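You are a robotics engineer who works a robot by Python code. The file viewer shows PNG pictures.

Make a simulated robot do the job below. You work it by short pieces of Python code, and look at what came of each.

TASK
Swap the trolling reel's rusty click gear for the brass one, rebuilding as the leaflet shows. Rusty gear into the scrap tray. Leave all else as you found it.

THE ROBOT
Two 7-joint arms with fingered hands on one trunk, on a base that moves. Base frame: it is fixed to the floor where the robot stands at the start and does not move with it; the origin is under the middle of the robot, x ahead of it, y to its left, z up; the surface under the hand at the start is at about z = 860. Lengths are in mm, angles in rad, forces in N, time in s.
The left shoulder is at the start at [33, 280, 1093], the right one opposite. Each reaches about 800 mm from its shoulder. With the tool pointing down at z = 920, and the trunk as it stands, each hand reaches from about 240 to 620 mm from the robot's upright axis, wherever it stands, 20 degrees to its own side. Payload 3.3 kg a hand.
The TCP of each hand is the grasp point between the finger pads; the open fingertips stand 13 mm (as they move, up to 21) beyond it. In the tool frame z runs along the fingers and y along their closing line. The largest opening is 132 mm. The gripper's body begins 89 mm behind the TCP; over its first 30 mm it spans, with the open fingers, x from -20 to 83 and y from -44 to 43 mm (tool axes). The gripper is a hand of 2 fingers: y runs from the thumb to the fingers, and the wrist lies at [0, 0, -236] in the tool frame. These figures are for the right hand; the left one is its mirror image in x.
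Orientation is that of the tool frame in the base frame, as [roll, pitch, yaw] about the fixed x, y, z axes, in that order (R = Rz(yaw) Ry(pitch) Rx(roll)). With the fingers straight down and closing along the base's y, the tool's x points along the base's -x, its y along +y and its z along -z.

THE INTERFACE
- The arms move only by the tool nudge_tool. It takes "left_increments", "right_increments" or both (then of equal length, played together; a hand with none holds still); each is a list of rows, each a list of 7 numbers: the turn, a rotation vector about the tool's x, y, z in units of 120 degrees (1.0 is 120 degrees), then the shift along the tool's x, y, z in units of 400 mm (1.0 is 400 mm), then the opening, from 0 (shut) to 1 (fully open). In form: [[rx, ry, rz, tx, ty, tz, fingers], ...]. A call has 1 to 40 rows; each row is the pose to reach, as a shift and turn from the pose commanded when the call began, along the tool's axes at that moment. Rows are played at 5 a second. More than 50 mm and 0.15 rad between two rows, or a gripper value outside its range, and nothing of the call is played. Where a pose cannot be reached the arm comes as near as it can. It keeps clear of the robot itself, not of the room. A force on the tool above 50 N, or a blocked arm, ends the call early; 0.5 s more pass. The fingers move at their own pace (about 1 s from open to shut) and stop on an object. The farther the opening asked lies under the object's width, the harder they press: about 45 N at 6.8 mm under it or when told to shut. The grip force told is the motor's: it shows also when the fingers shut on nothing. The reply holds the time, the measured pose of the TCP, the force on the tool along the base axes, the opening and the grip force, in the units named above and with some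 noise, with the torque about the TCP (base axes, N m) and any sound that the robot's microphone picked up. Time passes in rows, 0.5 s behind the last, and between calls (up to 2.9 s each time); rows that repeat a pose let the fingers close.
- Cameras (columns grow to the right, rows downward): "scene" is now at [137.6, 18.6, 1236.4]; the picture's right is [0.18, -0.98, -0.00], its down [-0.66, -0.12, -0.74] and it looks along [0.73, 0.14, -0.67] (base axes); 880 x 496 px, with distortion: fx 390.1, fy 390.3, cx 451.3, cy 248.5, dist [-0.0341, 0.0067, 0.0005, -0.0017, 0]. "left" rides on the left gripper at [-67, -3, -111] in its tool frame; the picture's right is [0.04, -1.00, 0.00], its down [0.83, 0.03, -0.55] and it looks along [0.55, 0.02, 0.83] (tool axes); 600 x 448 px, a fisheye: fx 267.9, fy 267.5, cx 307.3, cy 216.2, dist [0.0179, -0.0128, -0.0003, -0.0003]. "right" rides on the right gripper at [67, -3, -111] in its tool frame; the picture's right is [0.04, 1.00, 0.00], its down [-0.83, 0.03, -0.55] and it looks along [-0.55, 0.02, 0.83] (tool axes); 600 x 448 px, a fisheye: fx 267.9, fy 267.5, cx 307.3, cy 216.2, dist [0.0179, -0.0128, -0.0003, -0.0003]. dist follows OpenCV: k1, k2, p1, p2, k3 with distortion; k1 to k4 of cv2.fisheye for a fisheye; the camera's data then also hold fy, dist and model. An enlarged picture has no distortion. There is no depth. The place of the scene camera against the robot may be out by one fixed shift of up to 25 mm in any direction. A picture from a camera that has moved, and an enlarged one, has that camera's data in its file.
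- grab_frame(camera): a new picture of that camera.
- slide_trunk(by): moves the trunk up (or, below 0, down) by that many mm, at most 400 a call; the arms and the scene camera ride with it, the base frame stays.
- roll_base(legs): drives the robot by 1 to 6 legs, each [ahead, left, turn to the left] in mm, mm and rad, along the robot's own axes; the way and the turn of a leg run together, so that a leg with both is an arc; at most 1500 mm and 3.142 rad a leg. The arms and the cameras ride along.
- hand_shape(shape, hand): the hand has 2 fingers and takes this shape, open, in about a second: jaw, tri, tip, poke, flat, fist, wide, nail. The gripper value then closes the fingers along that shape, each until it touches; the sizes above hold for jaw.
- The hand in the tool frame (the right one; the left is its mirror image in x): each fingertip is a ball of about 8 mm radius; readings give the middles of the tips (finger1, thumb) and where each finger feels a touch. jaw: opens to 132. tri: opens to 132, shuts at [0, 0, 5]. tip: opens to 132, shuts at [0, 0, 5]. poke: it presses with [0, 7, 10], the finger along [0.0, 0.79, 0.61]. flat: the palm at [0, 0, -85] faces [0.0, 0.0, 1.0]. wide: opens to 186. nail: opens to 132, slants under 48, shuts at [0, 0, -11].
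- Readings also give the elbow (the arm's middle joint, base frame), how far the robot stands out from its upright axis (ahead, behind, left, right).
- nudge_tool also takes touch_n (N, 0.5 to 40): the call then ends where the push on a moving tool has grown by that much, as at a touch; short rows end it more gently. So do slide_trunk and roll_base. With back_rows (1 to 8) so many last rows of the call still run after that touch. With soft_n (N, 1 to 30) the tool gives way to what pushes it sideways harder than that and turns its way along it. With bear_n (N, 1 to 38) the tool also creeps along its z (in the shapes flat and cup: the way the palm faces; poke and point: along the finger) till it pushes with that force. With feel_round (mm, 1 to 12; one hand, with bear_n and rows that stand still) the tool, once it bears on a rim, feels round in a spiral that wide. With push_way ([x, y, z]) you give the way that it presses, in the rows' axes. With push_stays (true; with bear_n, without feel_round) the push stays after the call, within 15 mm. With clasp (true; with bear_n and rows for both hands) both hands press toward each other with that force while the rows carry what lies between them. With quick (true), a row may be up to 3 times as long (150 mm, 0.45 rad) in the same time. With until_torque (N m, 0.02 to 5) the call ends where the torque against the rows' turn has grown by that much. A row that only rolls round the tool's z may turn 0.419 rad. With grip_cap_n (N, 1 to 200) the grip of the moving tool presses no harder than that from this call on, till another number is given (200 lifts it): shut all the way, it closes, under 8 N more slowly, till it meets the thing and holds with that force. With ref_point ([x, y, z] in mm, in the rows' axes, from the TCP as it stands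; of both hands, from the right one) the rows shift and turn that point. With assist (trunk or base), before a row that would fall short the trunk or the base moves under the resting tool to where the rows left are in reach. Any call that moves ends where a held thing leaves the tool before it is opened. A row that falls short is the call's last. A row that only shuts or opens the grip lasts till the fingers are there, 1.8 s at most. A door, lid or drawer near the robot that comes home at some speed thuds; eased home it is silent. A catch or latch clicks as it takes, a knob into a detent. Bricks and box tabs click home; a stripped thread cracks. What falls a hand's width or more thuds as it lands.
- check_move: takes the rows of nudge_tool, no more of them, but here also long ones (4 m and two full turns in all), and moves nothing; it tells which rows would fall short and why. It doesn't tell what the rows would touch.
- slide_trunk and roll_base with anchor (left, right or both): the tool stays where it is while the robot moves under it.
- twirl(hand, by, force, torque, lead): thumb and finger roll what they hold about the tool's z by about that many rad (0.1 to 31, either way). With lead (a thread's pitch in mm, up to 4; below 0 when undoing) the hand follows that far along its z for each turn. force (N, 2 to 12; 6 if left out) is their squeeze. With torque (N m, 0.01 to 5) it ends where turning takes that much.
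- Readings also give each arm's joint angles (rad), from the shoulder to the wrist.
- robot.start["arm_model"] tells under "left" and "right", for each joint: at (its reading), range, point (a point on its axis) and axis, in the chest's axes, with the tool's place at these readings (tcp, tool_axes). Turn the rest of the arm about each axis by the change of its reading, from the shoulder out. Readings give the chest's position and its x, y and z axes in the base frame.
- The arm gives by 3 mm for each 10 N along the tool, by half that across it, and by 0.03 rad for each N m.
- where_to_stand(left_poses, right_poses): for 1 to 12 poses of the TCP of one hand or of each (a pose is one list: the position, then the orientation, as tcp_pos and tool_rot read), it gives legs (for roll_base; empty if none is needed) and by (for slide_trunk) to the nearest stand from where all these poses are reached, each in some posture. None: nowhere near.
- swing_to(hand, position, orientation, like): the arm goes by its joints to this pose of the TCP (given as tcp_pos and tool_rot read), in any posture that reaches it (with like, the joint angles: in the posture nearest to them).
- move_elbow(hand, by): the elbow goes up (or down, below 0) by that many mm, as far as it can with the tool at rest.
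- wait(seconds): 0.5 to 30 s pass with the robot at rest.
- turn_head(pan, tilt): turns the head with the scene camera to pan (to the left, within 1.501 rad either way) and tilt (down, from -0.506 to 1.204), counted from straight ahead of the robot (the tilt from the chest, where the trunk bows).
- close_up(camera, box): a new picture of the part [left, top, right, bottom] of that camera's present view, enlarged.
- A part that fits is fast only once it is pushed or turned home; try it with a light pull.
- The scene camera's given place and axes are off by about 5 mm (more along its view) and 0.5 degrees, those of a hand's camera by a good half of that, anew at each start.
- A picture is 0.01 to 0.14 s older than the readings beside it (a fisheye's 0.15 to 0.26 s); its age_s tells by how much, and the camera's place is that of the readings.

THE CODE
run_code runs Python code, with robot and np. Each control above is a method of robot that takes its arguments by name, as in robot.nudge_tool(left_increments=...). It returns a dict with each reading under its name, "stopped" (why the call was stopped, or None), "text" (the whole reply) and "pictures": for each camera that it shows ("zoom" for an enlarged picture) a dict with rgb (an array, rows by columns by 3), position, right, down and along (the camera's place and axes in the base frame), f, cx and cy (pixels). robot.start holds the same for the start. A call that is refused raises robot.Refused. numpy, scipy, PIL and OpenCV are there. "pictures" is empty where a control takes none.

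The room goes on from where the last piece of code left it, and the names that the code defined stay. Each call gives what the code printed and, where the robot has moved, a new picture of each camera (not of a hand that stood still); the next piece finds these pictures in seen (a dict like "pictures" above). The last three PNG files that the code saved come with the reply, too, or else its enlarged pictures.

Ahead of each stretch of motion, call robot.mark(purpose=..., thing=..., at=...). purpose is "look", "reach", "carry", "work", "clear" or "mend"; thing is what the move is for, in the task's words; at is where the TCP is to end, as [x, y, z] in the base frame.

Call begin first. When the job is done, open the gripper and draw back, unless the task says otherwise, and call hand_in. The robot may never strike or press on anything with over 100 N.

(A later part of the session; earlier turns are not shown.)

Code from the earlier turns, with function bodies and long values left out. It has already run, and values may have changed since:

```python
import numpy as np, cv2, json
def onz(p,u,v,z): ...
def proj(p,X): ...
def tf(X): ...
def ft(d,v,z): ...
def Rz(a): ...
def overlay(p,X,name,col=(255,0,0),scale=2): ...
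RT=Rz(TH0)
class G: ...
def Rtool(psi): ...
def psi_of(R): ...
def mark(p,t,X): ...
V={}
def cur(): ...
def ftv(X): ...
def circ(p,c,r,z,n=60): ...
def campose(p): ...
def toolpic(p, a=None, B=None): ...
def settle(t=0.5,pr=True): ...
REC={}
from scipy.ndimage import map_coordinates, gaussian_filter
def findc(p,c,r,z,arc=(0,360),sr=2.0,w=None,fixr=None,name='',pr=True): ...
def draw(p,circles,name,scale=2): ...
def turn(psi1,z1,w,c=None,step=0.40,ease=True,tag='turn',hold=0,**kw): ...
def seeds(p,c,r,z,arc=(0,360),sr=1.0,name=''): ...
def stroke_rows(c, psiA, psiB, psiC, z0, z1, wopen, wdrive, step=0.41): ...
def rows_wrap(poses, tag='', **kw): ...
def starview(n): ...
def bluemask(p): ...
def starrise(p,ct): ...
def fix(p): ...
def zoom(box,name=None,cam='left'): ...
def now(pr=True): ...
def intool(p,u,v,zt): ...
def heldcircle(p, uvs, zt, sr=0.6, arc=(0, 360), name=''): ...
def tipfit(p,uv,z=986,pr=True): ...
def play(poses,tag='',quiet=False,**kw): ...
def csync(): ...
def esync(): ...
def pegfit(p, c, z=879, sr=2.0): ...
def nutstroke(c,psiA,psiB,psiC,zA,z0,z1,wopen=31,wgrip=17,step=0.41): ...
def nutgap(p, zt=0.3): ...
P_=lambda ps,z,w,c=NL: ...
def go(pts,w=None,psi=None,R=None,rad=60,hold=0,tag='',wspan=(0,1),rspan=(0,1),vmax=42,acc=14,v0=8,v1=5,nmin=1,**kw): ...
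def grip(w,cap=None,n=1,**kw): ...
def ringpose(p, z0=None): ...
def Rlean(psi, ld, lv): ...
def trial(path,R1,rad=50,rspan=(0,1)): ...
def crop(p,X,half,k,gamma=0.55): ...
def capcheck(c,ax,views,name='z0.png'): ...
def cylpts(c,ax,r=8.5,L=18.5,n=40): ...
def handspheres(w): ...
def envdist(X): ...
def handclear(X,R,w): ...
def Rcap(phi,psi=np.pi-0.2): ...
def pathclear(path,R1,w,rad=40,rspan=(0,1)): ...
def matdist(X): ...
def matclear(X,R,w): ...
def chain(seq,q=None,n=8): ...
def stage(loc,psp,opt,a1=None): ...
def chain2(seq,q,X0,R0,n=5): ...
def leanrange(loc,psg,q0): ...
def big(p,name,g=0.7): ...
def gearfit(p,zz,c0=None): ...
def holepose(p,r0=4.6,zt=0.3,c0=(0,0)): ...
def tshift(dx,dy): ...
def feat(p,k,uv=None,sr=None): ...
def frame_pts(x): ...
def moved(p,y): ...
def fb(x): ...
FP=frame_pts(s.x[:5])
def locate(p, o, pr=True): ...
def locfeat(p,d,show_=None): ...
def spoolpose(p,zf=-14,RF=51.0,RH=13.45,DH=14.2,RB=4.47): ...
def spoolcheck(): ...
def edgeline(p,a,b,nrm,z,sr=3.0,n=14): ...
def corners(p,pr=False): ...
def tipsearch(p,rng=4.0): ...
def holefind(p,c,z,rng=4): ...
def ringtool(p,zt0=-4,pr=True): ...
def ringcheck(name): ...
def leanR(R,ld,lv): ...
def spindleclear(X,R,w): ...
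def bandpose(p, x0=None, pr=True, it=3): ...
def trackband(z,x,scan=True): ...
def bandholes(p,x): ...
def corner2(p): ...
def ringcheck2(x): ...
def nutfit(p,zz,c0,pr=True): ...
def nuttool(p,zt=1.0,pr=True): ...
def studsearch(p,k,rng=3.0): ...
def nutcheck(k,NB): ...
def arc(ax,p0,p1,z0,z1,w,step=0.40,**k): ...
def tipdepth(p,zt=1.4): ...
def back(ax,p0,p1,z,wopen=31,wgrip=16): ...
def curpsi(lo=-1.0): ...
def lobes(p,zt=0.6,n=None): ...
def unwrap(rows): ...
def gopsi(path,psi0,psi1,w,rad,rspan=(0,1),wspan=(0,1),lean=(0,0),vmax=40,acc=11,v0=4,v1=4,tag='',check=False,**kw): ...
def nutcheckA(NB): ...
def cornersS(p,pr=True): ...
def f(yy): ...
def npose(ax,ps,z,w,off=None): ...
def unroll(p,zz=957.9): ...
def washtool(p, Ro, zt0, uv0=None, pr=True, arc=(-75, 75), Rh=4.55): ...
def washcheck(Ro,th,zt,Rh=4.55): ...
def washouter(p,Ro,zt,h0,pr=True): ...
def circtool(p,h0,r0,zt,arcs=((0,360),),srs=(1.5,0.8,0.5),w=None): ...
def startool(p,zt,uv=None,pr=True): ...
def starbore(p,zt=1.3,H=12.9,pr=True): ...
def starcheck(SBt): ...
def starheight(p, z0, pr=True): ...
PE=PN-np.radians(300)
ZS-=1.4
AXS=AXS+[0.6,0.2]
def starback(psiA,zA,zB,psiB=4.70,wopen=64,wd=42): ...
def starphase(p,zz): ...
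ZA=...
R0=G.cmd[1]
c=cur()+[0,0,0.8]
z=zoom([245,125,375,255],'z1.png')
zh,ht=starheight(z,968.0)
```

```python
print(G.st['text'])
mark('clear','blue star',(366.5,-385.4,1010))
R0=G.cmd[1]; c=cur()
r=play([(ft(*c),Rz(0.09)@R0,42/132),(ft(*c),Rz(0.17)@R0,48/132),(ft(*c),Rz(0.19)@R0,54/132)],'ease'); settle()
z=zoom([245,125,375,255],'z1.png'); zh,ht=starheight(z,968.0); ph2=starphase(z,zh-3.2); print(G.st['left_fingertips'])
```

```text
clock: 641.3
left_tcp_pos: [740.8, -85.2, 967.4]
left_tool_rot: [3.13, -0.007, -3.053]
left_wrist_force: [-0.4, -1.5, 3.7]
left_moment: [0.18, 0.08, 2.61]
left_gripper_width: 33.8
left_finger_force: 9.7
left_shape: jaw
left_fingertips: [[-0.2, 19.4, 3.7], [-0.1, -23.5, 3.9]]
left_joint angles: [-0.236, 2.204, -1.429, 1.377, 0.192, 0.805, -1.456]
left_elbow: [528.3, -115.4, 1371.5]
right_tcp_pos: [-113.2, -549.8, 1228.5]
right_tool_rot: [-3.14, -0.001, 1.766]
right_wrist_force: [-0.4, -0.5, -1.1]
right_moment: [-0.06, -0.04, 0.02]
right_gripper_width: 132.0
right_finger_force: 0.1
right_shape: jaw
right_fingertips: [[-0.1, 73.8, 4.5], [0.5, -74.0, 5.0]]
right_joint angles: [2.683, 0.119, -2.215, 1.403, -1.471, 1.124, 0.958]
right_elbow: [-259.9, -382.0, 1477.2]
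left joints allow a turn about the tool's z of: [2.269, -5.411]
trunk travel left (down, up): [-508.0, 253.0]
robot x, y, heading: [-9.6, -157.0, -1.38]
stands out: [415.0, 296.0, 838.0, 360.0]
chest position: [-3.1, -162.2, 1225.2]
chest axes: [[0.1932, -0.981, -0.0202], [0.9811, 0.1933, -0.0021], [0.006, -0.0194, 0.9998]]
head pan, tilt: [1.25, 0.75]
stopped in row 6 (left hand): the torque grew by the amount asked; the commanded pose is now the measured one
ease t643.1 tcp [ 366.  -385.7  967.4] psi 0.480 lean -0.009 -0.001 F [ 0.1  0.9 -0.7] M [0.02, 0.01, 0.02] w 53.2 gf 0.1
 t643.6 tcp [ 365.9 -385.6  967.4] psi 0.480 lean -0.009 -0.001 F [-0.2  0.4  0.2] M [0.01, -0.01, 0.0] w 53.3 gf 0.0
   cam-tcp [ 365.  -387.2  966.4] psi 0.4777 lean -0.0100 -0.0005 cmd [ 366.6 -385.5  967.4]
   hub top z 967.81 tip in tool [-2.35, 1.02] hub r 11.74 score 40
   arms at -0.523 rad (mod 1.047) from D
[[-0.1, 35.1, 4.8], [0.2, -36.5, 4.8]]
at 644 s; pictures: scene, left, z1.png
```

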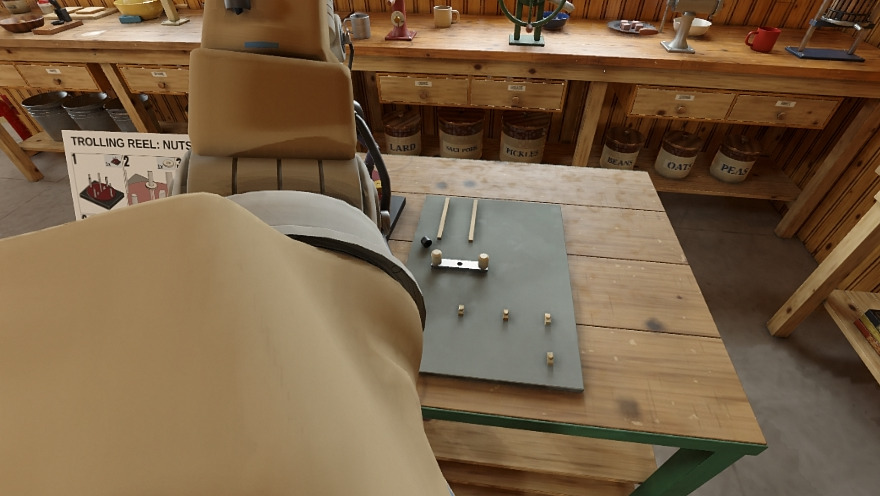

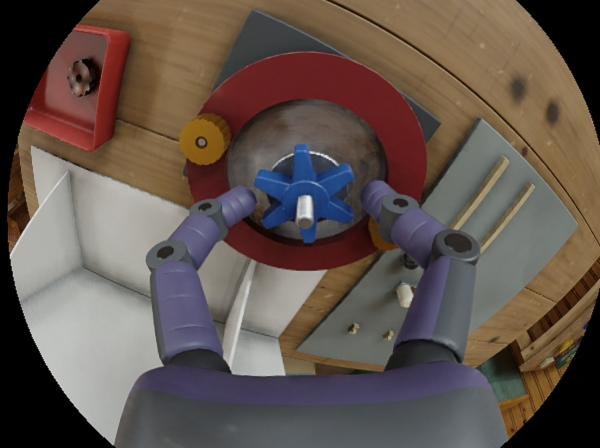

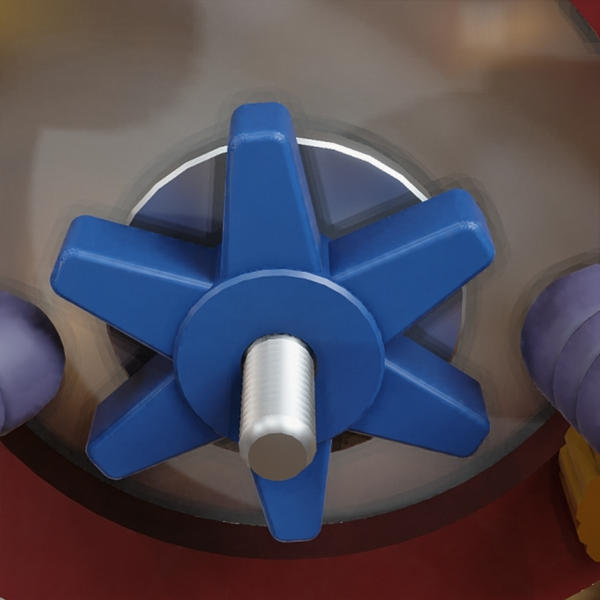

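```python
import inspect
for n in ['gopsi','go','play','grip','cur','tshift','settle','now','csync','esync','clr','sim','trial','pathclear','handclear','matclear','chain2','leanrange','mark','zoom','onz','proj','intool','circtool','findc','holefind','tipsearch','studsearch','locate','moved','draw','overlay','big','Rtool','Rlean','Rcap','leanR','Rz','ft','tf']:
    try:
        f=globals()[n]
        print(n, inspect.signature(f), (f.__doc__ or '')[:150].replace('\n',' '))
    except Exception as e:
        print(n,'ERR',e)
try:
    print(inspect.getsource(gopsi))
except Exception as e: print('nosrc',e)
print(list(V.keys()))
print(REC if len(str(REC))<3000 else list(REC.keys()))
print(FP)
print(cur())
```

```text
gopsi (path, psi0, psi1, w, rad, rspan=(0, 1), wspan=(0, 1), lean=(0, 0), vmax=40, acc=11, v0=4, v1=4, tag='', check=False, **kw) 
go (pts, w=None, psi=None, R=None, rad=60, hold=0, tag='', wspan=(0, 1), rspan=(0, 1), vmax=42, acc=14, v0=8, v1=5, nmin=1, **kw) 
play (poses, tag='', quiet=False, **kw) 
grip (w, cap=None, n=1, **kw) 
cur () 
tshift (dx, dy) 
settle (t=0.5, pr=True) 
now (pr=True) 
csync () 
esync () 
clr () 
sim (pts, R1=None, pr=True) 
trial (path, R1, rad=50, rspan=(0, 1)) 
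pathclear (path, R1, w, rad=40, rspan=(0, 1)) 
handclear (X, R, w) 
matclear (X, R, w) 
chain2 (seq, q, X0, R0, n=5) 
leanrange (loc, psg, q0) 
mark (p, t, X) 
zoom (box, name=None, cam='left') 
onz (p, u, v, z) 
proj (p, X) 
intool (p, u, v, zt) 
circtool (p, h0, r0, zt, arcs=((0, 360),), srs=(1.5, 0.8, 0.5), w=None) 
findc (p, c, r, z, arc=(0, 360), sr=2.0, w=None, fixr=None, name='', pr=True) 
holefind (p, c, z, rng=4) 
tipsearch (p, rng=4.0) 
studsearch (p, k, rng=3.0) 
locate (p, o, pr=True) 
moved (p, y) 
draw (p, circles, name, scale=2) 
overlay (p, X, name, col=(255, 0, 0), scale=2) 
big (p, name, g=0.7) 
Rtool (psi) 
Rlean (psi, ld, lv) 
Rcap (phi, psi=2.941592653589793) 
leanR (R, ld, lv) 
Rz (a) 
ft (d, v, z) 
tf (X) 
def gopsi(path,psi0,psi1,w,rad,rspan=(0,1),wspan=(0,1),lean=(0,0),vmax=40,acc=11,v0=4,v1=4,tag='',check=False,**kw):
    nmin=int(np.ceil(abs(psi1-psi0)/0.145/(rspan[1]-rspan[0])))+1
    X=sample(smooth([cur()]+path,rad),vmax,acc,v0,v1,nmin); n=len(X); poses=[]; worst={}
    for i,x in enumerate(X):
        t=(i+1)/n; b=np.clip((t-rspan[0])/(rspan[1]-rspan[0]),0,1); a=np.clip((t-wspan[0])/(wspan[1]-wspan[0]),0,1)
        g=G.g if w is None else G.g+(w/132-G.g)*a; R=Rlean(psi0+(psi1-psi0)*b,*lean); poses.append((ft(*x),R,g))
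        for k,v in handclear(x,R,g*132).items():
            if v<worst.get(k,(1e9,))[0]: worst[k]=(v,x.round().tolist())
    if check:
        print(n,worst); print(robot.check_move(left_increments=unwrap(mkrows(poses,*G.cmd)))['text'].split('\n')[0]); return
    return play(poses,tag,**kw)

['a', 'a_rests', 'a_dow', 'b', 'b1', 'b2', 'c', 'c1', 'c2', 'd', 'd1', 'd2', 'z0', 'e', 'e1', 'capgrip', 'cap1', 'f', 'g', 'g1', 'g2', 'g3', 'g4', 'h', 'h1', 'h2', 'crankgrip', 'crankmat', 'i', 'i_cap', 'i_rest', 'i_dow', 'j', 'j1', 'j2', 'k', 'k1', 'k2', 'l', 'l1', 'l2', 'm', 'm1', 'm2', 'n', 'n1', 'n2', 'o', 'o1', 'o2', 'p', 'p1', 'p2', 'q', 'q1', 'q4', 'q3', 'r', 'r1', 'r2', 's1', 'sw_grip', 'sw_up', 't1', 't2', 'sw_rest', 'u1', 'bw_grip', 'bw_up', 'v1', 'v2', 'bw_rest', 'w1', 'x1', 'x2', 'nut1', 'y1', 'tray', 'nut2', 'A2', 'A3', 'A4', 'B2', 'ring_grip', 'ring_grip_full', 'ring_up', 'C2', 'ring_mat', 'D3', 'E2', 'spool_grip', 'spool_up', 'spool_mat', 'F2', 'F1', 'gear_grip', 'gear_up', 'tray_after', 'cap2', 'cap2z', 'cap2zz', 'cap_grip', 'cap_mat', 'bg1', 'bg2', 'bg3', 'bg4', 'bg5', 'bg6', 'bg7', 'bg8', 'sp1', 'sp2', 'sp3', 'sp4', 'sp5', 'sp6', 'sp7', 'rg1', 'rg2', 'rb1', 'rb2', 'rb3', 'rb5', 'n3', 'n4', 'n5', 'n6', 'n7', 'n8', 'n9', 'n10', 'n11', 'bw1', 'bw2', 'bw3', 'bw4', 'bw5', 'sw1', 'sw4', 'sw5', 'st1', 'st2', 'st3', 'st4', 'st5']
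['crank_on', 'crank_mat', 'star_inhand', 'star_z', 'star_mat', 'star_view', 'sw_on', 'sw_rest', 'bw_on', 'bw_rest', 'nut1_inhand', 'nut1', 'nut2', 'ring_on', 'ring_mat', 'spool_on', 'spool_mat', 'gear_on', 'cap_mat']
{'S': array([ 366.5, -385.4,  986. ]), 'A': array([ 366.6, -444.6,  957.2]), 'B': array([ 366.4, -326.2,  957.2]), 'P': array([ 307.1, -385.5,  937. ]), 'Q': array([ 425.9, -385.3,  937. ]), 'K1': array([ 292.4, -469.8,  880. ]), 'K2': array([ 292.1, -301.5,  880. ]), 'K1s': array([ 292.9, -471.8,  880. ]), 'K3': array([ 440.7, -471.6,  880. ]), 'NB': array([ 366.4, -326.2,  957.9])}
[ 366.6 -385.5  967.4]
at 644 s; pictures: none, as the robot has not moved
```

```python
from PIL import Image
p=robot.grab_frame(camera='scene')['pictures']['scene']
Image.fromarray(p['rgb']).resize((1760,992),Image.LANCZOS).save('scene_now.png')
big(V['crankgrip'],'crankgrip.png'); big(V['crankmat'],'crankmat.png')
```

```text
at 644 s; pictures: scene_now.png, crankgrip.png, crankmat.png
```

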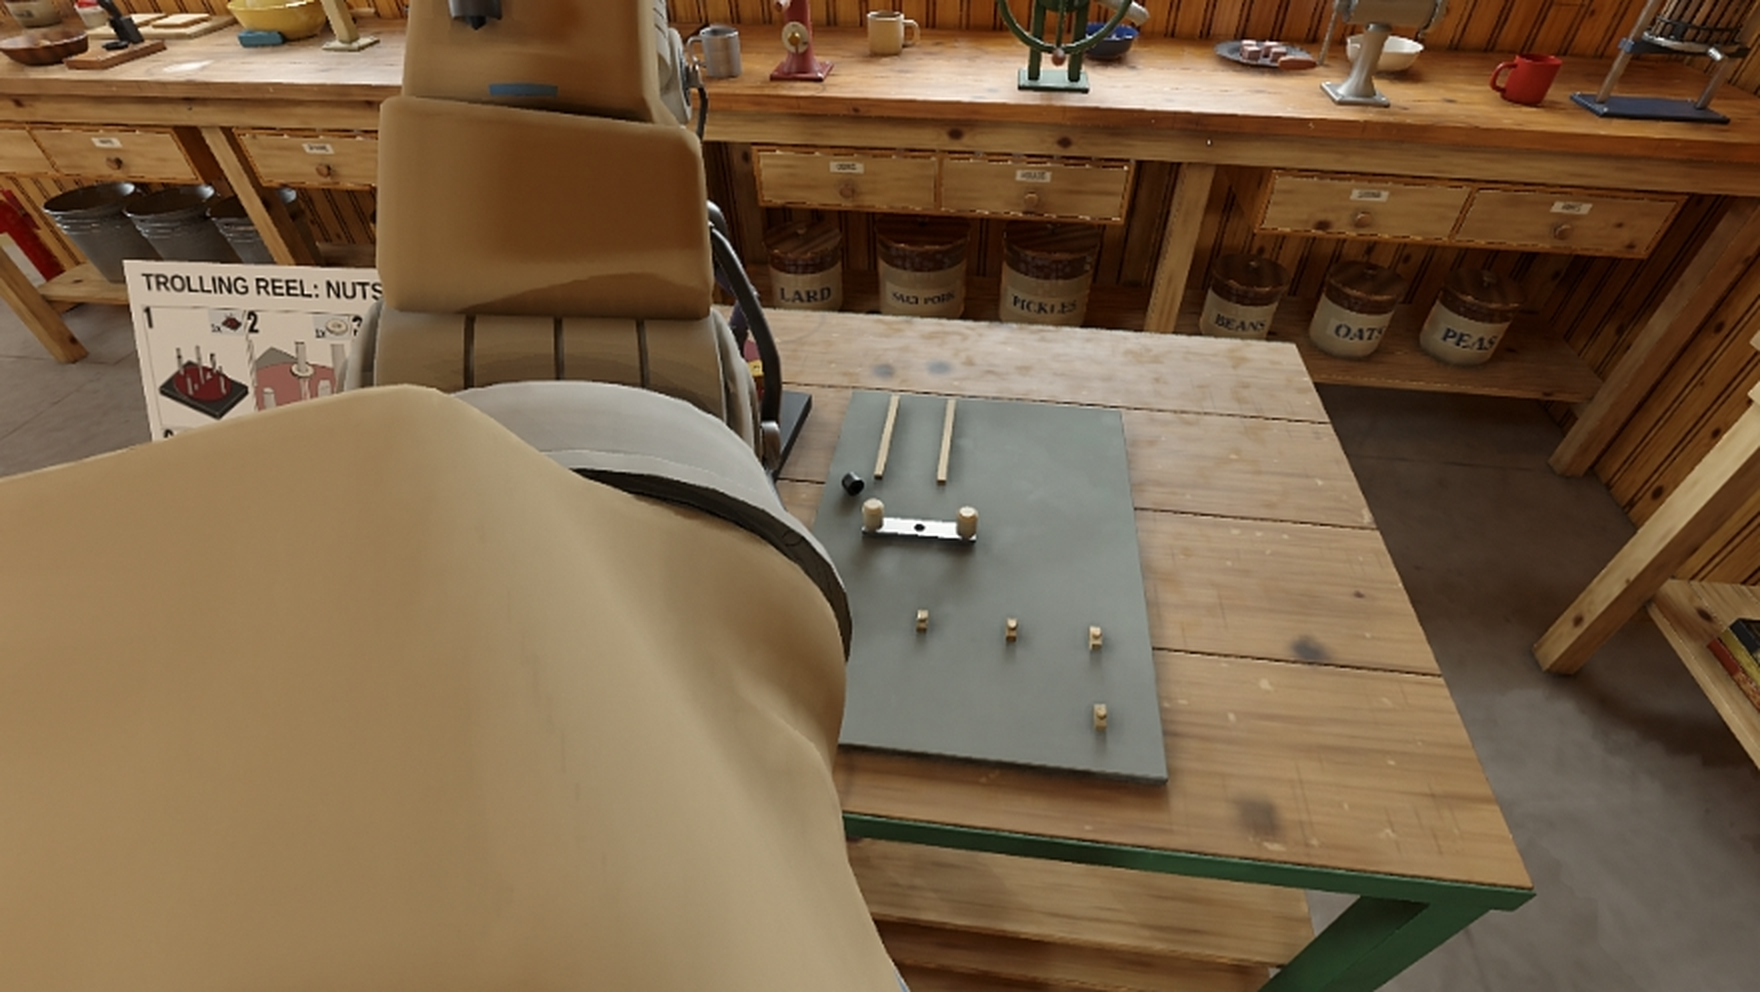

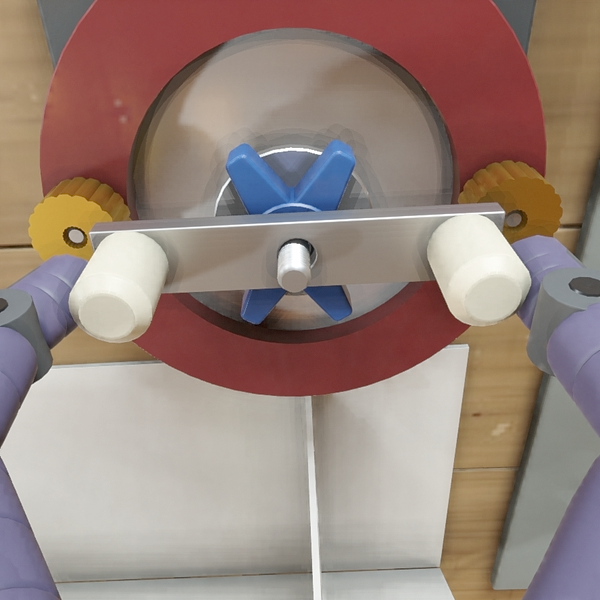

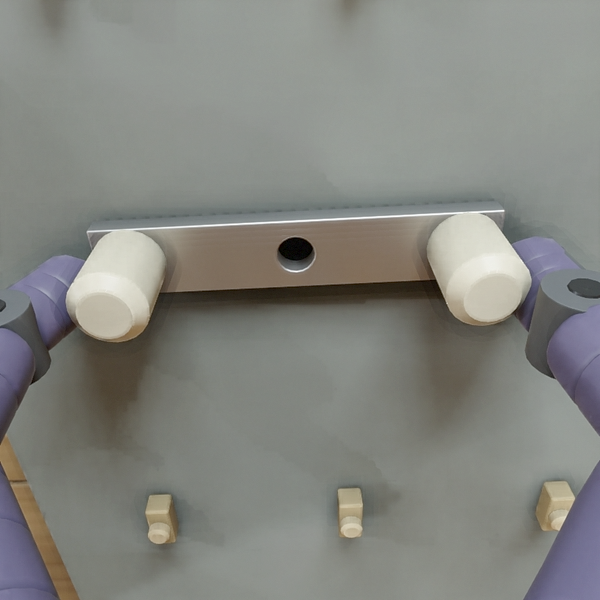

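```python
print(G.g,G.W,tf(G.cmd[0]))
for k in ['crankgrip','crankmat']:
    p=V[k]; print(k,p['rgb'].shape,p['f'],p['cx'],p['cy'], tf(campose(p)[0]))
```

```text
0.4090909090909091 132 [ 366.6 -385.5  967.4]
crankgrip (600, 600, 3) 576.7 292.1 317.8 [ 366.5 -385.3  986.5]
crankmat (600, 600, 3) 576.7 292.1 317.8 [ 250.2 -609.   886.1]
at 644 s; pictures: none, as the robot has not moved
```

```python
for i,(tag,X,txt) in enumerate(G.log[:40]):
    import re
    m=re.search(r'opening[^,;\n]*',txt); f=re.search(r'force[^\]]*\]',txt)
    print(i,tag,np.round(X,1), m.group(0) if m else '', f.group(0) if f else '')
print(G.log[-1][2])
gopsi([(366.5,-385.5,1016),(340,-590,1008),(250,-609.5,935)],0.48,0.0,112,[22,90],rspan=(0.2,0.9),wspan=(0.2,0.9),check=True)
```

```text
0  [ 362. -455. 1080.]  force: [-0.4, 0.0, -0.5]
1  [ 366. -387. 1006.]  force: [-1.4, -0.2, -0.1]
2  [ 366.1 -387.1  979. ]  force: [1.5, -1.0, 4.5]
3 grip [ 366.1 -387.1  979. ]  force: [-2.4, 1.9, 8.4]
4  [ 366.7 -384.5  986. ]  force: [0.0, 0.5, 0.8]
5 grip [ 365.6 -384.5  986. ]  force: [1.0, 0.6, -0.1]
6  [ 365.6 -384.5 1002. ]  force: [1.0, 0.4, 8.5]
7 toCrank [ 366.  -384.5 1020. ]  force: [0.7, -0.2, 0.0]
8  [ 365.6 -385.6  986. ]  force: [-0.3, -0.6, -0.1]
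9 grip [ 365.6 -385.6  986. ]  force: [-0.8, -0.3, 0.4]
10  [ 365.6 -385.6 1012. ]  force: [0.3, 0.2, -0.9]
11  [ 250. -610.  908.]  force: [0.2, -0.3, -0.1]
12  [ 250. -610.  880.]  force: [-0.5, 0.8, 0.0]
13 grip [ 249.7 -609.2  887.1]  force: [0.0, 0.3, -0.7]
14  [ 367.3 -385.6 1000. ]  force: [0.5, 0.2, -0.4]
15  [ 366.3 -385.4  965.5]  force: [0.2, -0.2, 0.1]
16 grip [ 366.3 -385.4  965.5]  force: [2.7, -0.6, 10.3]
17 lower [ 366.  -385.8  963. ]  force: [-0.1, -0.1, 1.4]
18 grip [ 366.  -385.8  963. ]  force: [5.9, 1.2, 0.6]
19 grip [ 366.  -385.8  963. ]  force: [4.1, 0.8, 4.1]
20 ease [ 366.  -385.8  963.7]  force: [2.2, 2.1, 12.7]
21 open [ 366.  -385.8  965.5]  force: [-0.2, 0.3, 0.7]
22 turn [ 366.  -385.8  965.5]  force: [-1.1, 0.7, 1.0]
23 turn [ 366.  -385.8  966.5]  force: [-0.1, -0.9, -0.8]
24 stroke [ 366.8 -385.6  968. ]  force: [0.7, 0.2, 0.1]
25 stroke [ 366.8 -385.6  969.5]  force: [-0.6, 1.2, 1.0]
26 stroke [ 366.8 -385.6  970.6]  force: [0.0, -1.0, -0.4]
27 grip [ 366.8 -385.6  970.6]  force: [0.2, 0.1, -0.1]
28  [ 366.8 -385.6  975.6]  force: [-0.7, -1.4, -0.6]
29  [ 366.8 -385.6 1005. ]  force: [-0.3, -0.6, 0.7]
30  [ 215. -745.  895.]  force: [0.5, 0.4, -0.2]
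31  [ 215. -745.  872.]  force: [-0.3, 0.7, 0.9]
32 open [ 215.9 -745.6  883.9]  force: [-0.1, -0.1, 0.1]
33  [ 366.8 -385.6  985. ]  force: [0.6, -0.6, -0.2]
34  [ 366.4 -385.4  958.2]  force: [-0.1, -1.1, -0.5]
35 grip [ 366.4 -385.4  958.2]  force: [0.2, -0.1, 0.2]
36 grip [ 366.4 -385.4  958.2]  force: [-0.2, 0.2, -0.1]
37  [ 366.4 -385.4 1005. ]  force: [0.6, -0.6, -0.6]
38  [ 152.  -693.6  940. ]  force: [-0.8, -0.3, 0.2]
39  [ 152.5 -692.5  893. ]  force: [0.1, 0.6, -0.4]
clock: 643.1
left_tcp_pos: [740.1, -85.3, 967.4]
left_tool_rot: [3.138, -0.008, -2.913]
left_wrist_force: [0.3, 0.9, -0.7]
left_moment: [0.02, 0.01, 0.02]
left_gripper_width: 53.2
left_finger_force: 0.1
left_shape: jaw
left_fingertips: [[-0.1, 35.1, 4.8], [0.2, -36.5, 4.8]]
left_joint angles: [-0.204, 2.203, -1.419, 1.384, 0.141, 0.806, -1.344]
left_elbow: [526.1, -111.4, 1374.3]
right_tcp_pos: [-113.1, -550.7, 1228.4]
right_tool_rot: [3.141, -0.001, 1.766]
right_wrist_force: [0.5, -0.3, 0.4]
right_moment: [0.0, 0.01, -0.02]
right_gripper_width: 132.0
right_finger_force: 0.0
right_shape: jaw
right_fingertips: [[-0.1, 73.8, 4.5], [0.5, -74.0, 5.0]]
right_joint angles: [2.681, 0.119, -2.217, 1.401, -1.471, 1.124, 0.956]
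right_elbow: [-259.9, -382.0, 1477.2]
left joints allow a turn about the tool's z of: [2.443, -5.236]
trunk travel left (down, up): [-508.0, 253.0]
robot x, y, heading: [-9.6, -157.0, -1.38]
stands out: [415.0, 296.0, 838.0, 360.0]
chest position: [-2.9, -162.0, 1225.1]
chest axes: [[0.193, -0.981, -0.02], [0.9812, 0.1931, -0.0023], [0.0062, -0.0192, 0.9998]]
head pan, tilt: [1.25, 0.75]
12 {'sheet': (96.3, [250.0, -610.0, 935.0]), 'foot': (87.9, [250.0, -610.0, 935.0]), 'plate': (82.7, [367.0, -385.0, 976.0]), 'red': (72.7, [367.0, -385.0, 976.0]), 'pillar': (22.5, [367.0, -385.0, 976.0]), 'fin': (130.4, [367.0, -385.0, 976.0])}
every row is in reach
at 644 s; pictures: scene
```

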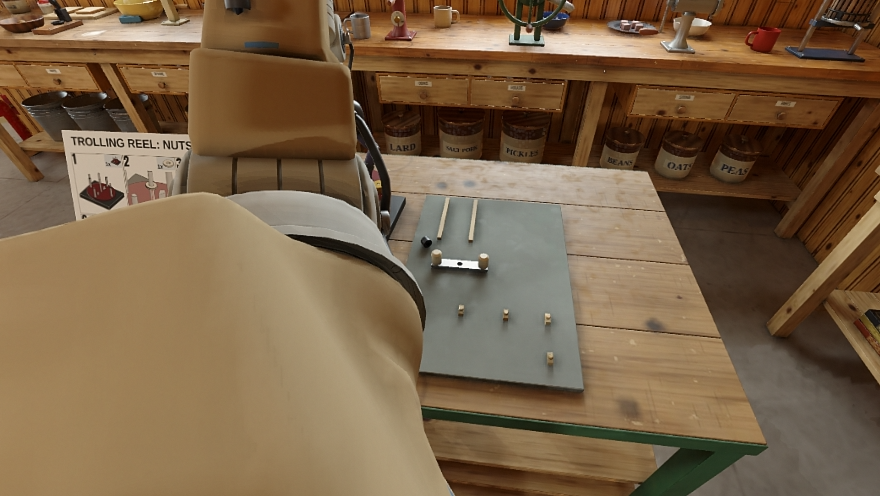

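```python
mark('reach','crank',(250,-609.5,887))
gopsi([(366.5,-385.5,1018),(300,-560,1008),(250,-609.5,965),(250,-609.5,914)],0.48,0.0,112,[22,90,30],rspan=(0.2,0.8),wspan=(0.2,0.8),tag='toCrank')
t,R=settle()
p=zoom([190,40,430,280],'cr1.png'); V['cr1']=p
```

```text
toCrank t646.4 tcp [ 238.5 -604.7  913.8] psi -0.047 lean 0.004 -0.002 F [ 0.1  0.  -0.3] M [-0.02, 0.0, 0.0] w 112.3 gf 0.0
 t646.9 tcp [ 238.5 -604.8  913.6] psi -0.047 lean 0.004 -0.002 F [-0.2  0.1  0. ] M [-0.02, -0.0, -0.03] w 112.3 gf 0.1
   cam-tcp [ 238.3 -603.   914.2] psi -0.0471 lean 0.0037 -0.0047 cmd [ 250.  -609.5  914. ]
at 647 s; pictures: scene, left, cr1.png
```

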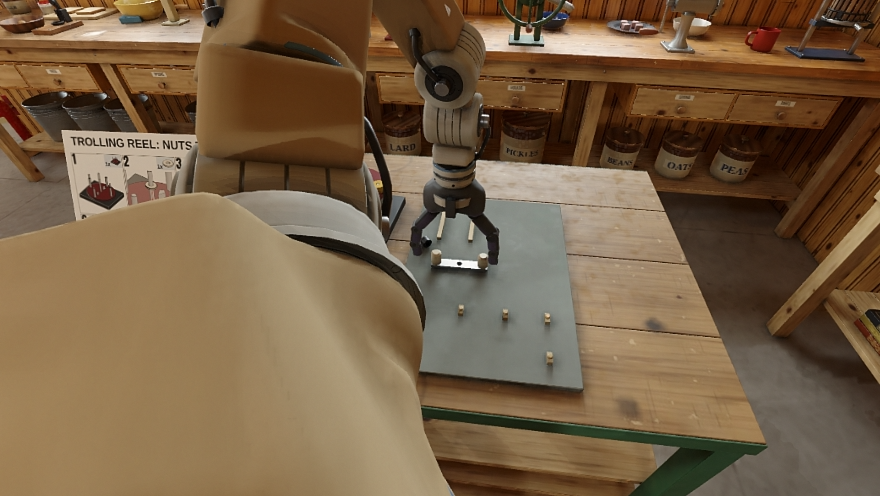

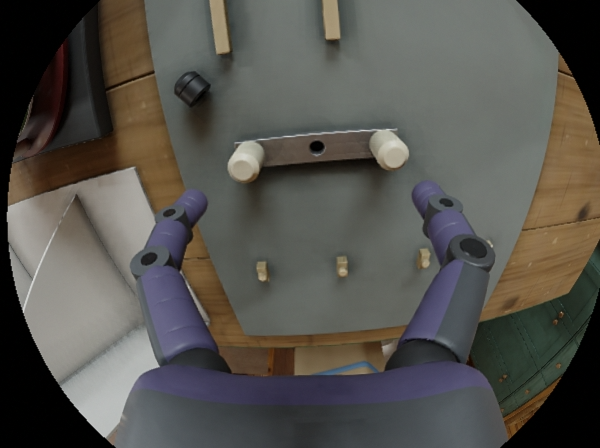

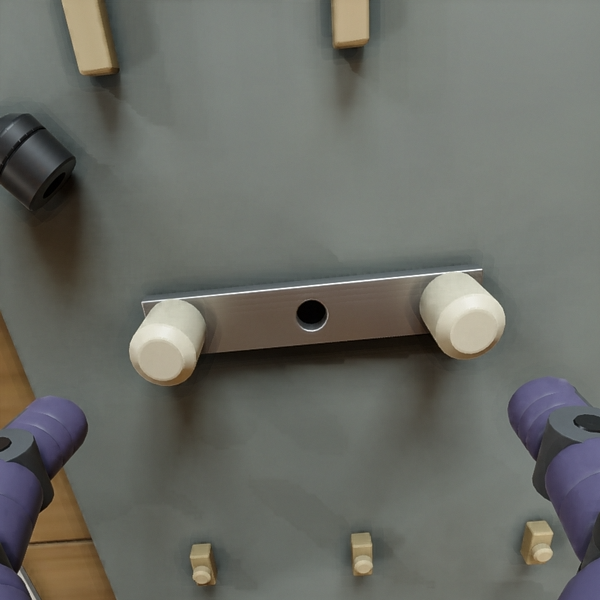

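```python
t,R=now()
p=V['cr1']
for z in (874.5,875.5):
    c=tf(onz(p,312,315,z)); print(c)
    findc(p,c[:2],4.8,z,sr=1.0,name='hole')
for z in (895,897,899):
    a=tf(onz(p,157,357,z)); b=tf(onz(p,476,329,z))
    ca,ra,_=findc(p,a[:2],6,z,sr=1.0,name='kL'); cb,rb,_=findc(p,b[:2],6,z,sr=1.0,name='kR'); print((ca+cb)/2,np.linalg.norm(ca-cb),np.arctan2(cb[0]-ca[0],ca[1]-cb[1]))
p=V['crankmat']
c=tf(onz(p,296,254,874.5)); findc(p,c[:2],4.8,874.5,sr=1.0,name='hole old')
p=V['cr1']
print([tf(onz(p,u,v,874.5)).round(1) for u,v in [(142,302),(482,269)]])
```

```text
cam-tcp [ 238.3 -603.   914.2] psi -0.0471 lean 0.0037 -0.0047 cmd [ 250.  -609.5  914. ]
[ 254.  -610.4  874.5]
   circle hole z 874.5 c [254.16, -610.11] r 4.53 res 0.03 n 72
[ 254.3 -610.4  875.5]
   circle hole z 875.5 c [254.5, -610.09] r 4.50 res 0.04 n 72
   circle kL z 895 c [252.14, -568.17] r 6.11 res 0.08 n 71
   circle kR z 895 c [252.75, -652.27] r 6.10 res 0.08 n 70
[ 252.4 -610.2] 84.10018883378031 0.007338557135340008
   circle kL z 897 c [252.95, -568.78] r 6.02 res 0.08 n 71
   circle kR z 897 c [253.54, -651.62] r 6.00 res 0.08 n 70
[ 253.2 -610.2] 82.84538628020672 0.007177845626532266
   circle kL z 899 c [253.76, -569.39] r 5.92 res 0.07 n 72
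   circle kR z 899 c [254.34, -650.97] r 5.91 res 0.08 n 70
[ 254.  -610.2] 81.58173372212299 0.007185222688092717
   circle hole old z 874.5 c [254.47, -609.8] r 4.53 res 0.04 n 72
[array([ 262.3, -560.7,  874.5]), array([ 263.1, -659.6,  874.5])]
at 647 s; pictures: none, as the robot has not moved
```

```python
p=V['crankgrip']
for k in 'SAB': print(k,proj(p,ft(*FP[k])))
try:
    o={'S':tipsearch(p,6)[0],'A':studsearch(p,'A',6)[0],'B':studsearch(p,'B',6)[0]}; print(o)
    T,R_,q=locate(p,o)
except Exception as e: print(e)
for z in (972,973,974):
    c=tf(onz(p,296,253,z)); print(z,c)
```

```text
S [[293.1 292. ]]
A [[510.4 230.2]]
B [[ 77.7 245.7]]
{'S': array([293.8, 281.1]), 'A': array([512.8, 236.3]), 'B': array([ 75.7, 235.8])}
   located tcp [364.83, -385.26, 986.45] shift [-2.21, 0.495, 0.264, 0.007, -0.005, 0.018] res [ -0.9   8.3  -0.9 -11.3   1.9   1.7]
972 [ 369.4 -386.3  972. ]
973 [ 369.9 -386.3  973. ]
974 [ 370.4 -386.3  974. ]
at 647 s; pictures: none, as the robot has not moved
```

```python
p=V['cr1']; tp,Rp=campose(p)
G.cmd=(tp.copy(),Rp.copy())
print(tf(tp),psi_of(Rp))
go([(254.0,-610.2,910),(254.0,-610.2,887)],psi=0.007,rad=10,rspan=(0,0.6),vmax=14,acc=5,v0=4,v1=3,tag='down')
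t,R=settle()
p=zoom([200,55,420,275],'cr2.png'); V['cr2']=p
print(intool(p,300,270,887-874.8))
```

```text
[ 238.3 -603.   914.2] -0.04707054010273268
down t648.4 tcp [ 253.5 -612.4  887.8] psi -0.004 lean -0.000 -0.002 F [ 0.2 -0.1  0.3] M [-0.0, 0.04, 0.0] w 112.3 gf 0.1
 t648.9 tcp [ 253.4 -612.2  887.1] psi -0.004 lean -0.002 -0.002 F [ 0.2 -0.3 -0.1] M [0.0, 0.0, -0.01] w 112.3 gf 0.1
   cam-tcp [ 254.2 -611.9  886.6] psi -0.0040 lean -0.0014 -0.0028 cmd [ 254.  -610.2  887. ]
[-30.3  -2.9  12.2]
at 649 s; pictures: scene, left, cr2.png
```

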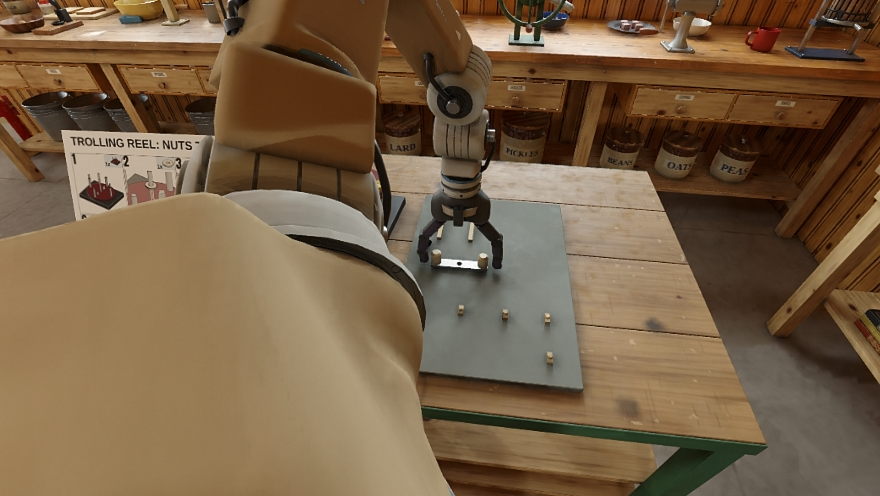

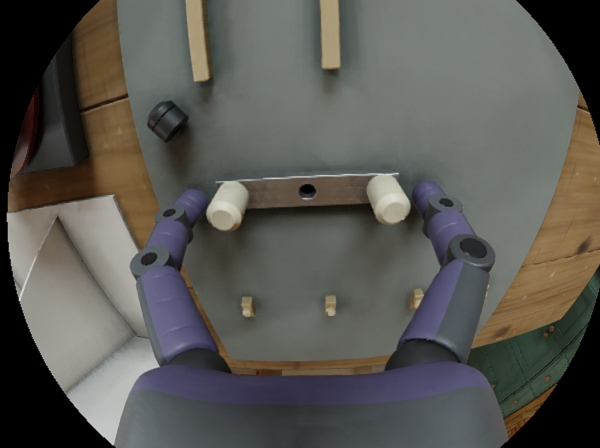

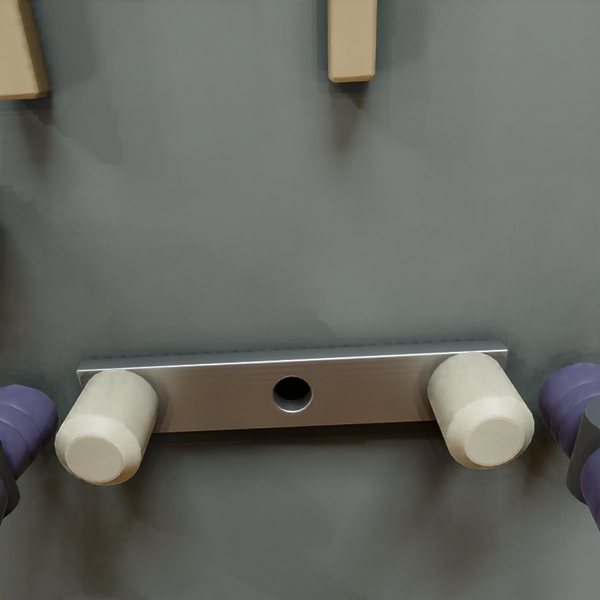

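```python
p=V['cr2']
for zt in (11.5,12.2,13):
    h=intool(p,293,394,zt); print(zt,h, circtool(p,h,4.5,zt,srs=(1,0.5)))
for zt in (-12,-13,-14):
    a=intool(p,94,460,zt); b=intool(p,494,442,zt)
    A=circtool(p,a,5.9,zt,srs=(1,0.5)); B=circtool(p,b,5.9,zt,srs=(1,0.5)); print(zt,A,B,(A[0]+B[0])/2,np.linalg.norm(A[0]-B[0]))
print(G.st['left_fingertips'])
q=toolpic(p); print(proj(q,np.array(G.st['left_fingertips'])))
```

```text
11.5 [-1.3 -0.3 11.5] (array([-1.5,  0. ]), np.float64(4.5058678188983805), 0.04329977652353545)
12.2 [-0.9 -0.2 12.2] (array([-1.1,  0.1]), np.float64(4.531602602033185), 0.04221549795935209)
13 [-0.5 -0.2 13. ] (array([-0.6,  0.1]), np.float64(4.559418450216999), 0.04329784811780568)
-12 (array([-0.3, 40.9]), np.float64(5.952843179729067), 0.05634138719011128) (array([ -1.4, -40.8]), np.float64(5.900359338202092), 0.05890329237176628) [-0.9  0. ] 81.68298947702239
-13 (array([-1. , 40.4]), np.float64(5.8960725801868845), 0.05631165410830885) (array([ -2.1, -40.4]), np.float64(5.8429760786101514), 0.05499635372925127) [-1.5  0. ] 80.88302611459106
-14 (array([-1.7, 40. ]), np.float64(5.836347343633543), 0.052848369397870965) (array([ -2.7, -40.1]), np.float64(5.784570066854687), 0.05398555457730758) [-2.2 -0. ] 80.08538302725667
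[[-0.3, 61.9, 6.2], [0.0, -65.3, 5.6]]
[[ 25.8 418. ]
 [580.  401.4]]
at 649 s; pictures: none, as the robot has not moved
```

```python
X=cur()+tshift(-1.2,0)
Rg=Rtool(psi_of(G.cmd[1])+0.010)
r=play([(ft(*X),Rg,100/132),(ft(*X),Rg,0.0),(ft(*X),Rg,0.0),(ft(*X),Rg,0.0)],'grip',grip_cap_n=8)
print(r['text'])
p=zoom([200,55,420,275],'cr3.png'); V['cr3']=p
```

```text
grip t650.7 tcp [ 255.  -611.4  886.9] psi 0.012 lean -0.002 0.001 F [ 0.6 -0.2  0. ] M [-0.02, -0.0, 0.0] w 94.9 gf 8.2
   > left_touch: [[1.1, 50.1, 5.5], [0.9, -50.0, 4.8]]
clock: 650.7
left_tcp_pos: [576.4, -276.2, 886.9]
left_tool_rot: [3.141, -0.002, 2.902]
left_wrist_force: [0.7, 0.4, 0.1]
left_mean force: [0.53, -0.34, 0.02]
left_moment: [-0.02, 0.0, 0.0]
left_gripper_width: 94.9
left_finger_force: 8.2
left_shape: jaw
left_fingertips: [[0.2, 55.9, 4.5], [-0.2, -56.1, 4.9]]
left_touch: [[1.1, 50.1, 5.5], [0.9, -50.0, 4.8]]
left_joint angles: [-0.407, 2.206, -0.515, 1.991, -0.457, 0.201, -1.492]
left_elbow: [531.1, -164.6, 1362.7]
right_tcp_pos: [-112.9, -550.8, 1228.4]
right_tool_rot: [-3.14, -0.001, 1.766]
right_wrist_force: [0.2, -0.1, -0.2]
right_mean force: [-0.16, 0.22, 0.01]
right_moment: [-0.02, 0.0, -0.03]
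right_gripper_width: 132.0
right_finger_force: 0.0
right_shape: jaw
right_fingertips: [[-0.1, 73.8, 4.5], [0.5, -74.0, 5.0]]
right_joint angles: [2.684, 0.117, -2.215, 1.401, -1.473, 1.126, 0.958]
right_elbow: [-262.5, -379.2, 1480.3]
left joints allow a turn about the tool's z of: [1.571, -4.712]
trunk travel left (down, up): [-508.0, 253.0]
robot x, y, heading: [-9.6, -157.0, -1.38]
stands out: [415.0, 296.0, 634.0, 360.0]
chest position: [-2.6, -162.4, 1226.5]
chest axes: [[0.193, -0.981, -0.0208], [0.9812, 0.1931, -0.0019], [0.0059, -0.02, 0.9998]]
head pan, tilt: [1.25, 0.75]
at 651 s; pictures: scene, left, cr3.png
```

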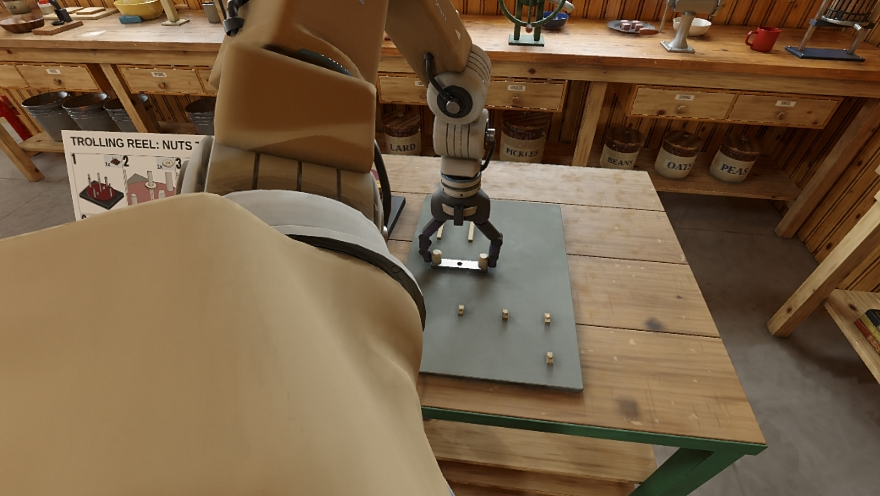

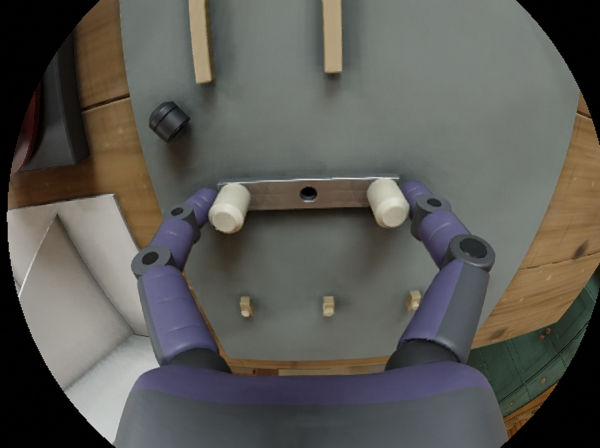

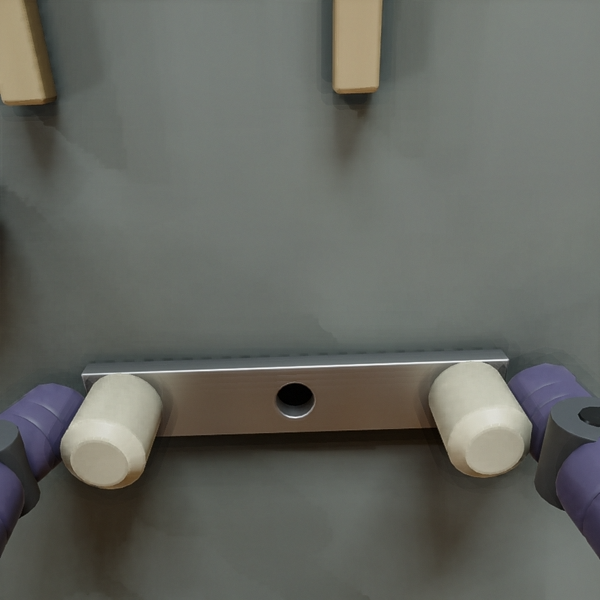

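```python
mark('carry','crank onto the spindle',(366.5,-385.4,985))
G.g=0.0
go([(255.2,-610.5,985),(320,-470,1035),(366.5,-385.4,1032),(366.5,-385.4,1010)],psi=0.007,rad=[50,60,18],vmax=34,acc=8,v0=4,v1=3,tag='carry')
t,R=settle()
p=zoom([200,55,420,275],'cr4.png'); V['cr4']=p
```

```text
carry t654.0 tcp [ 367.  -387.  1008.6] psi 0.002 lean 0.000 -0.006 F [ 0.  -0.5 -1.4] M [-0.03, -0.01, 0.01] w 94.7 gf 8.5
   > left_touch: [[0.9, 49.3, 5.2], [1.8, -49.7, 4.9]]
 t654.5 tcp [ 367.1 -387.1 1008.8] psi 0.002 lean 0.002 -0.006 F [ 0.1 -0.1 -1. ] M [-0.02, 0.01, -0.04] w 94.7 gf 7.6
   > left_touch: [[0.8, 50.2, 4.9], [0.5, -49.4, 4.6]]
   cam-tcp [ 367.2 -387.6 1008.7] psi 0.0023 lean -0.0000 -0.0092 cmd [ 366.5 -385.4 1010. ]
at 654 s; pictures: scene, left, cr4.png
```

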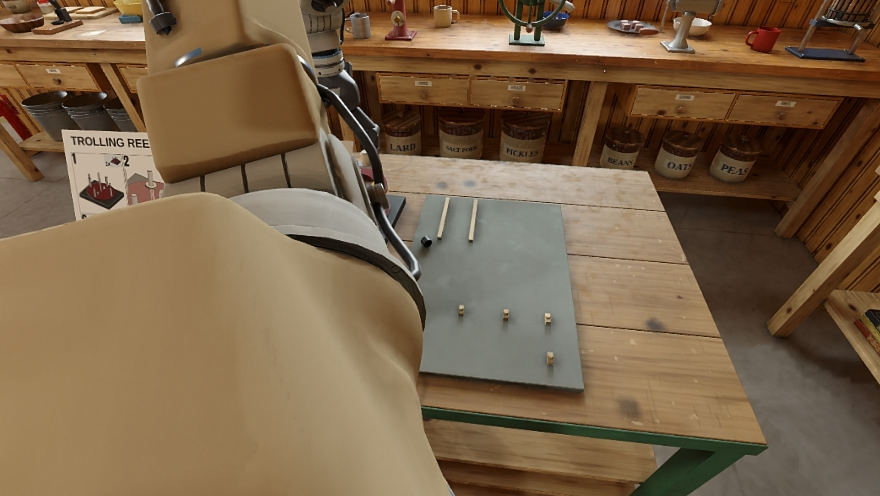

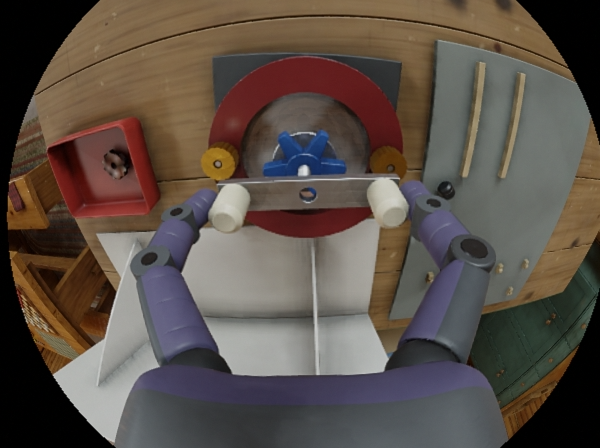

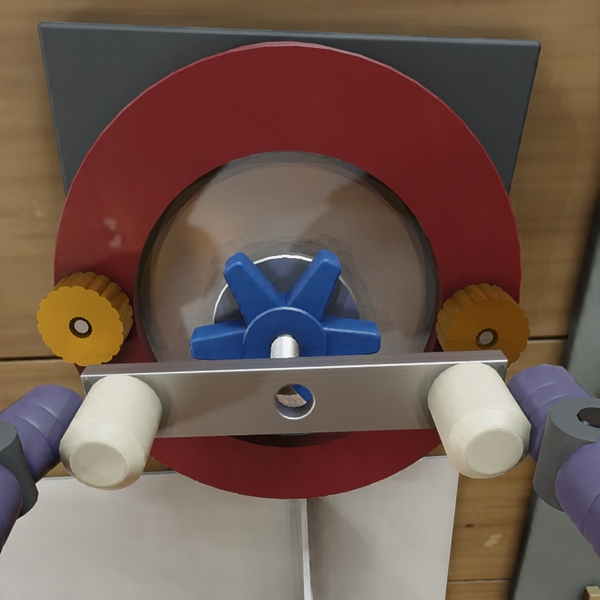

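```python
p=V['cr4']
o={}
for k in 'AB':
    uv,r_,s_=studsearch(p,k,5); o[k]=uv; print(k,uv,r_,s_)
T,R_,q=locate(p,o)
for nm in ('cr3','cr4'):
    pp=V[nm]
    h=intool(pp,295,401,11.5); H=circtool(pp,h,4.5,11.5,srs=(1,0.5)); print(nm,H)
    a=intool(pp,98,463,-14); b=intool(pp,492,450,-14)
    A=circtool(pp,a,5.8,-14,srs=(1,0.5)); B=circtool(pp,b,5.8,-14,srs=(1,0.5)); print(A,B,(A[0]+B[0])/2,np.linalg.norm(A[0]-B[0]))
Ht=np.array([*H[0],16.5]); Hw=T+RT.T@R_@Ht; print('hole bottom',Hw,'offset',FP['S']-Hw, 'lean',(RT.T@R_[:,2]))
overlay(q,np.vstack([circ(q,FP['S'][:2],4,967.8,40),circ(q,FP['S'][:2],4,975,40),circ(q,FP['S'][:2],2.87,986,40),circ(q,FP['A'][:2],2,957.2,20),circ(q,FP['B'][:2],2,957.2,20)]),'ov.png',(0,255,0),2)
```

```text
A [485.9 337.2] 1.931587722174055 40.19567353806815
B [ 80.9 326. ] 1.9802687471019618 36.61122645530558
   located tcp [366.04, -388.33, 1008.62] shift [-1.041, -0.051, -0.096, 0.012, 0.0, 0.03] res [ -0.1 -11.8   0.1  11.9]
cr3 (array([ 0.2, -0.6]), np.float64(4.481485376805602), 0.03396418692866643)
(array([-0.7, 39.2]), np.float64(5.792731870317168), 0.07533058272005455) (array([ -0.6, -40.5]), np.float64(5.745780341751259), 0.07040255533765638) [-0.6 -0.6] 79.68547488756474
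cr4 (array([ 0.4, -0.3]), np.float64(4.5145445171188365), 0.045668328798977864)
(array([-0.1, 39.5]), np.float64(5.845468572663808), 0.1125185226393417) (array([ -0.6, -40.4]), np.float64(5.5965932997733026), 0.12157633462733841) [-0.3 -0.5] 79.92417550606258
hole bottom [ 365.6 -388.6  992.1] offset [ 0.9  3.2 -6.1] lean [-0.  0. -1.]
at 654 s; pictures: ov.png
```

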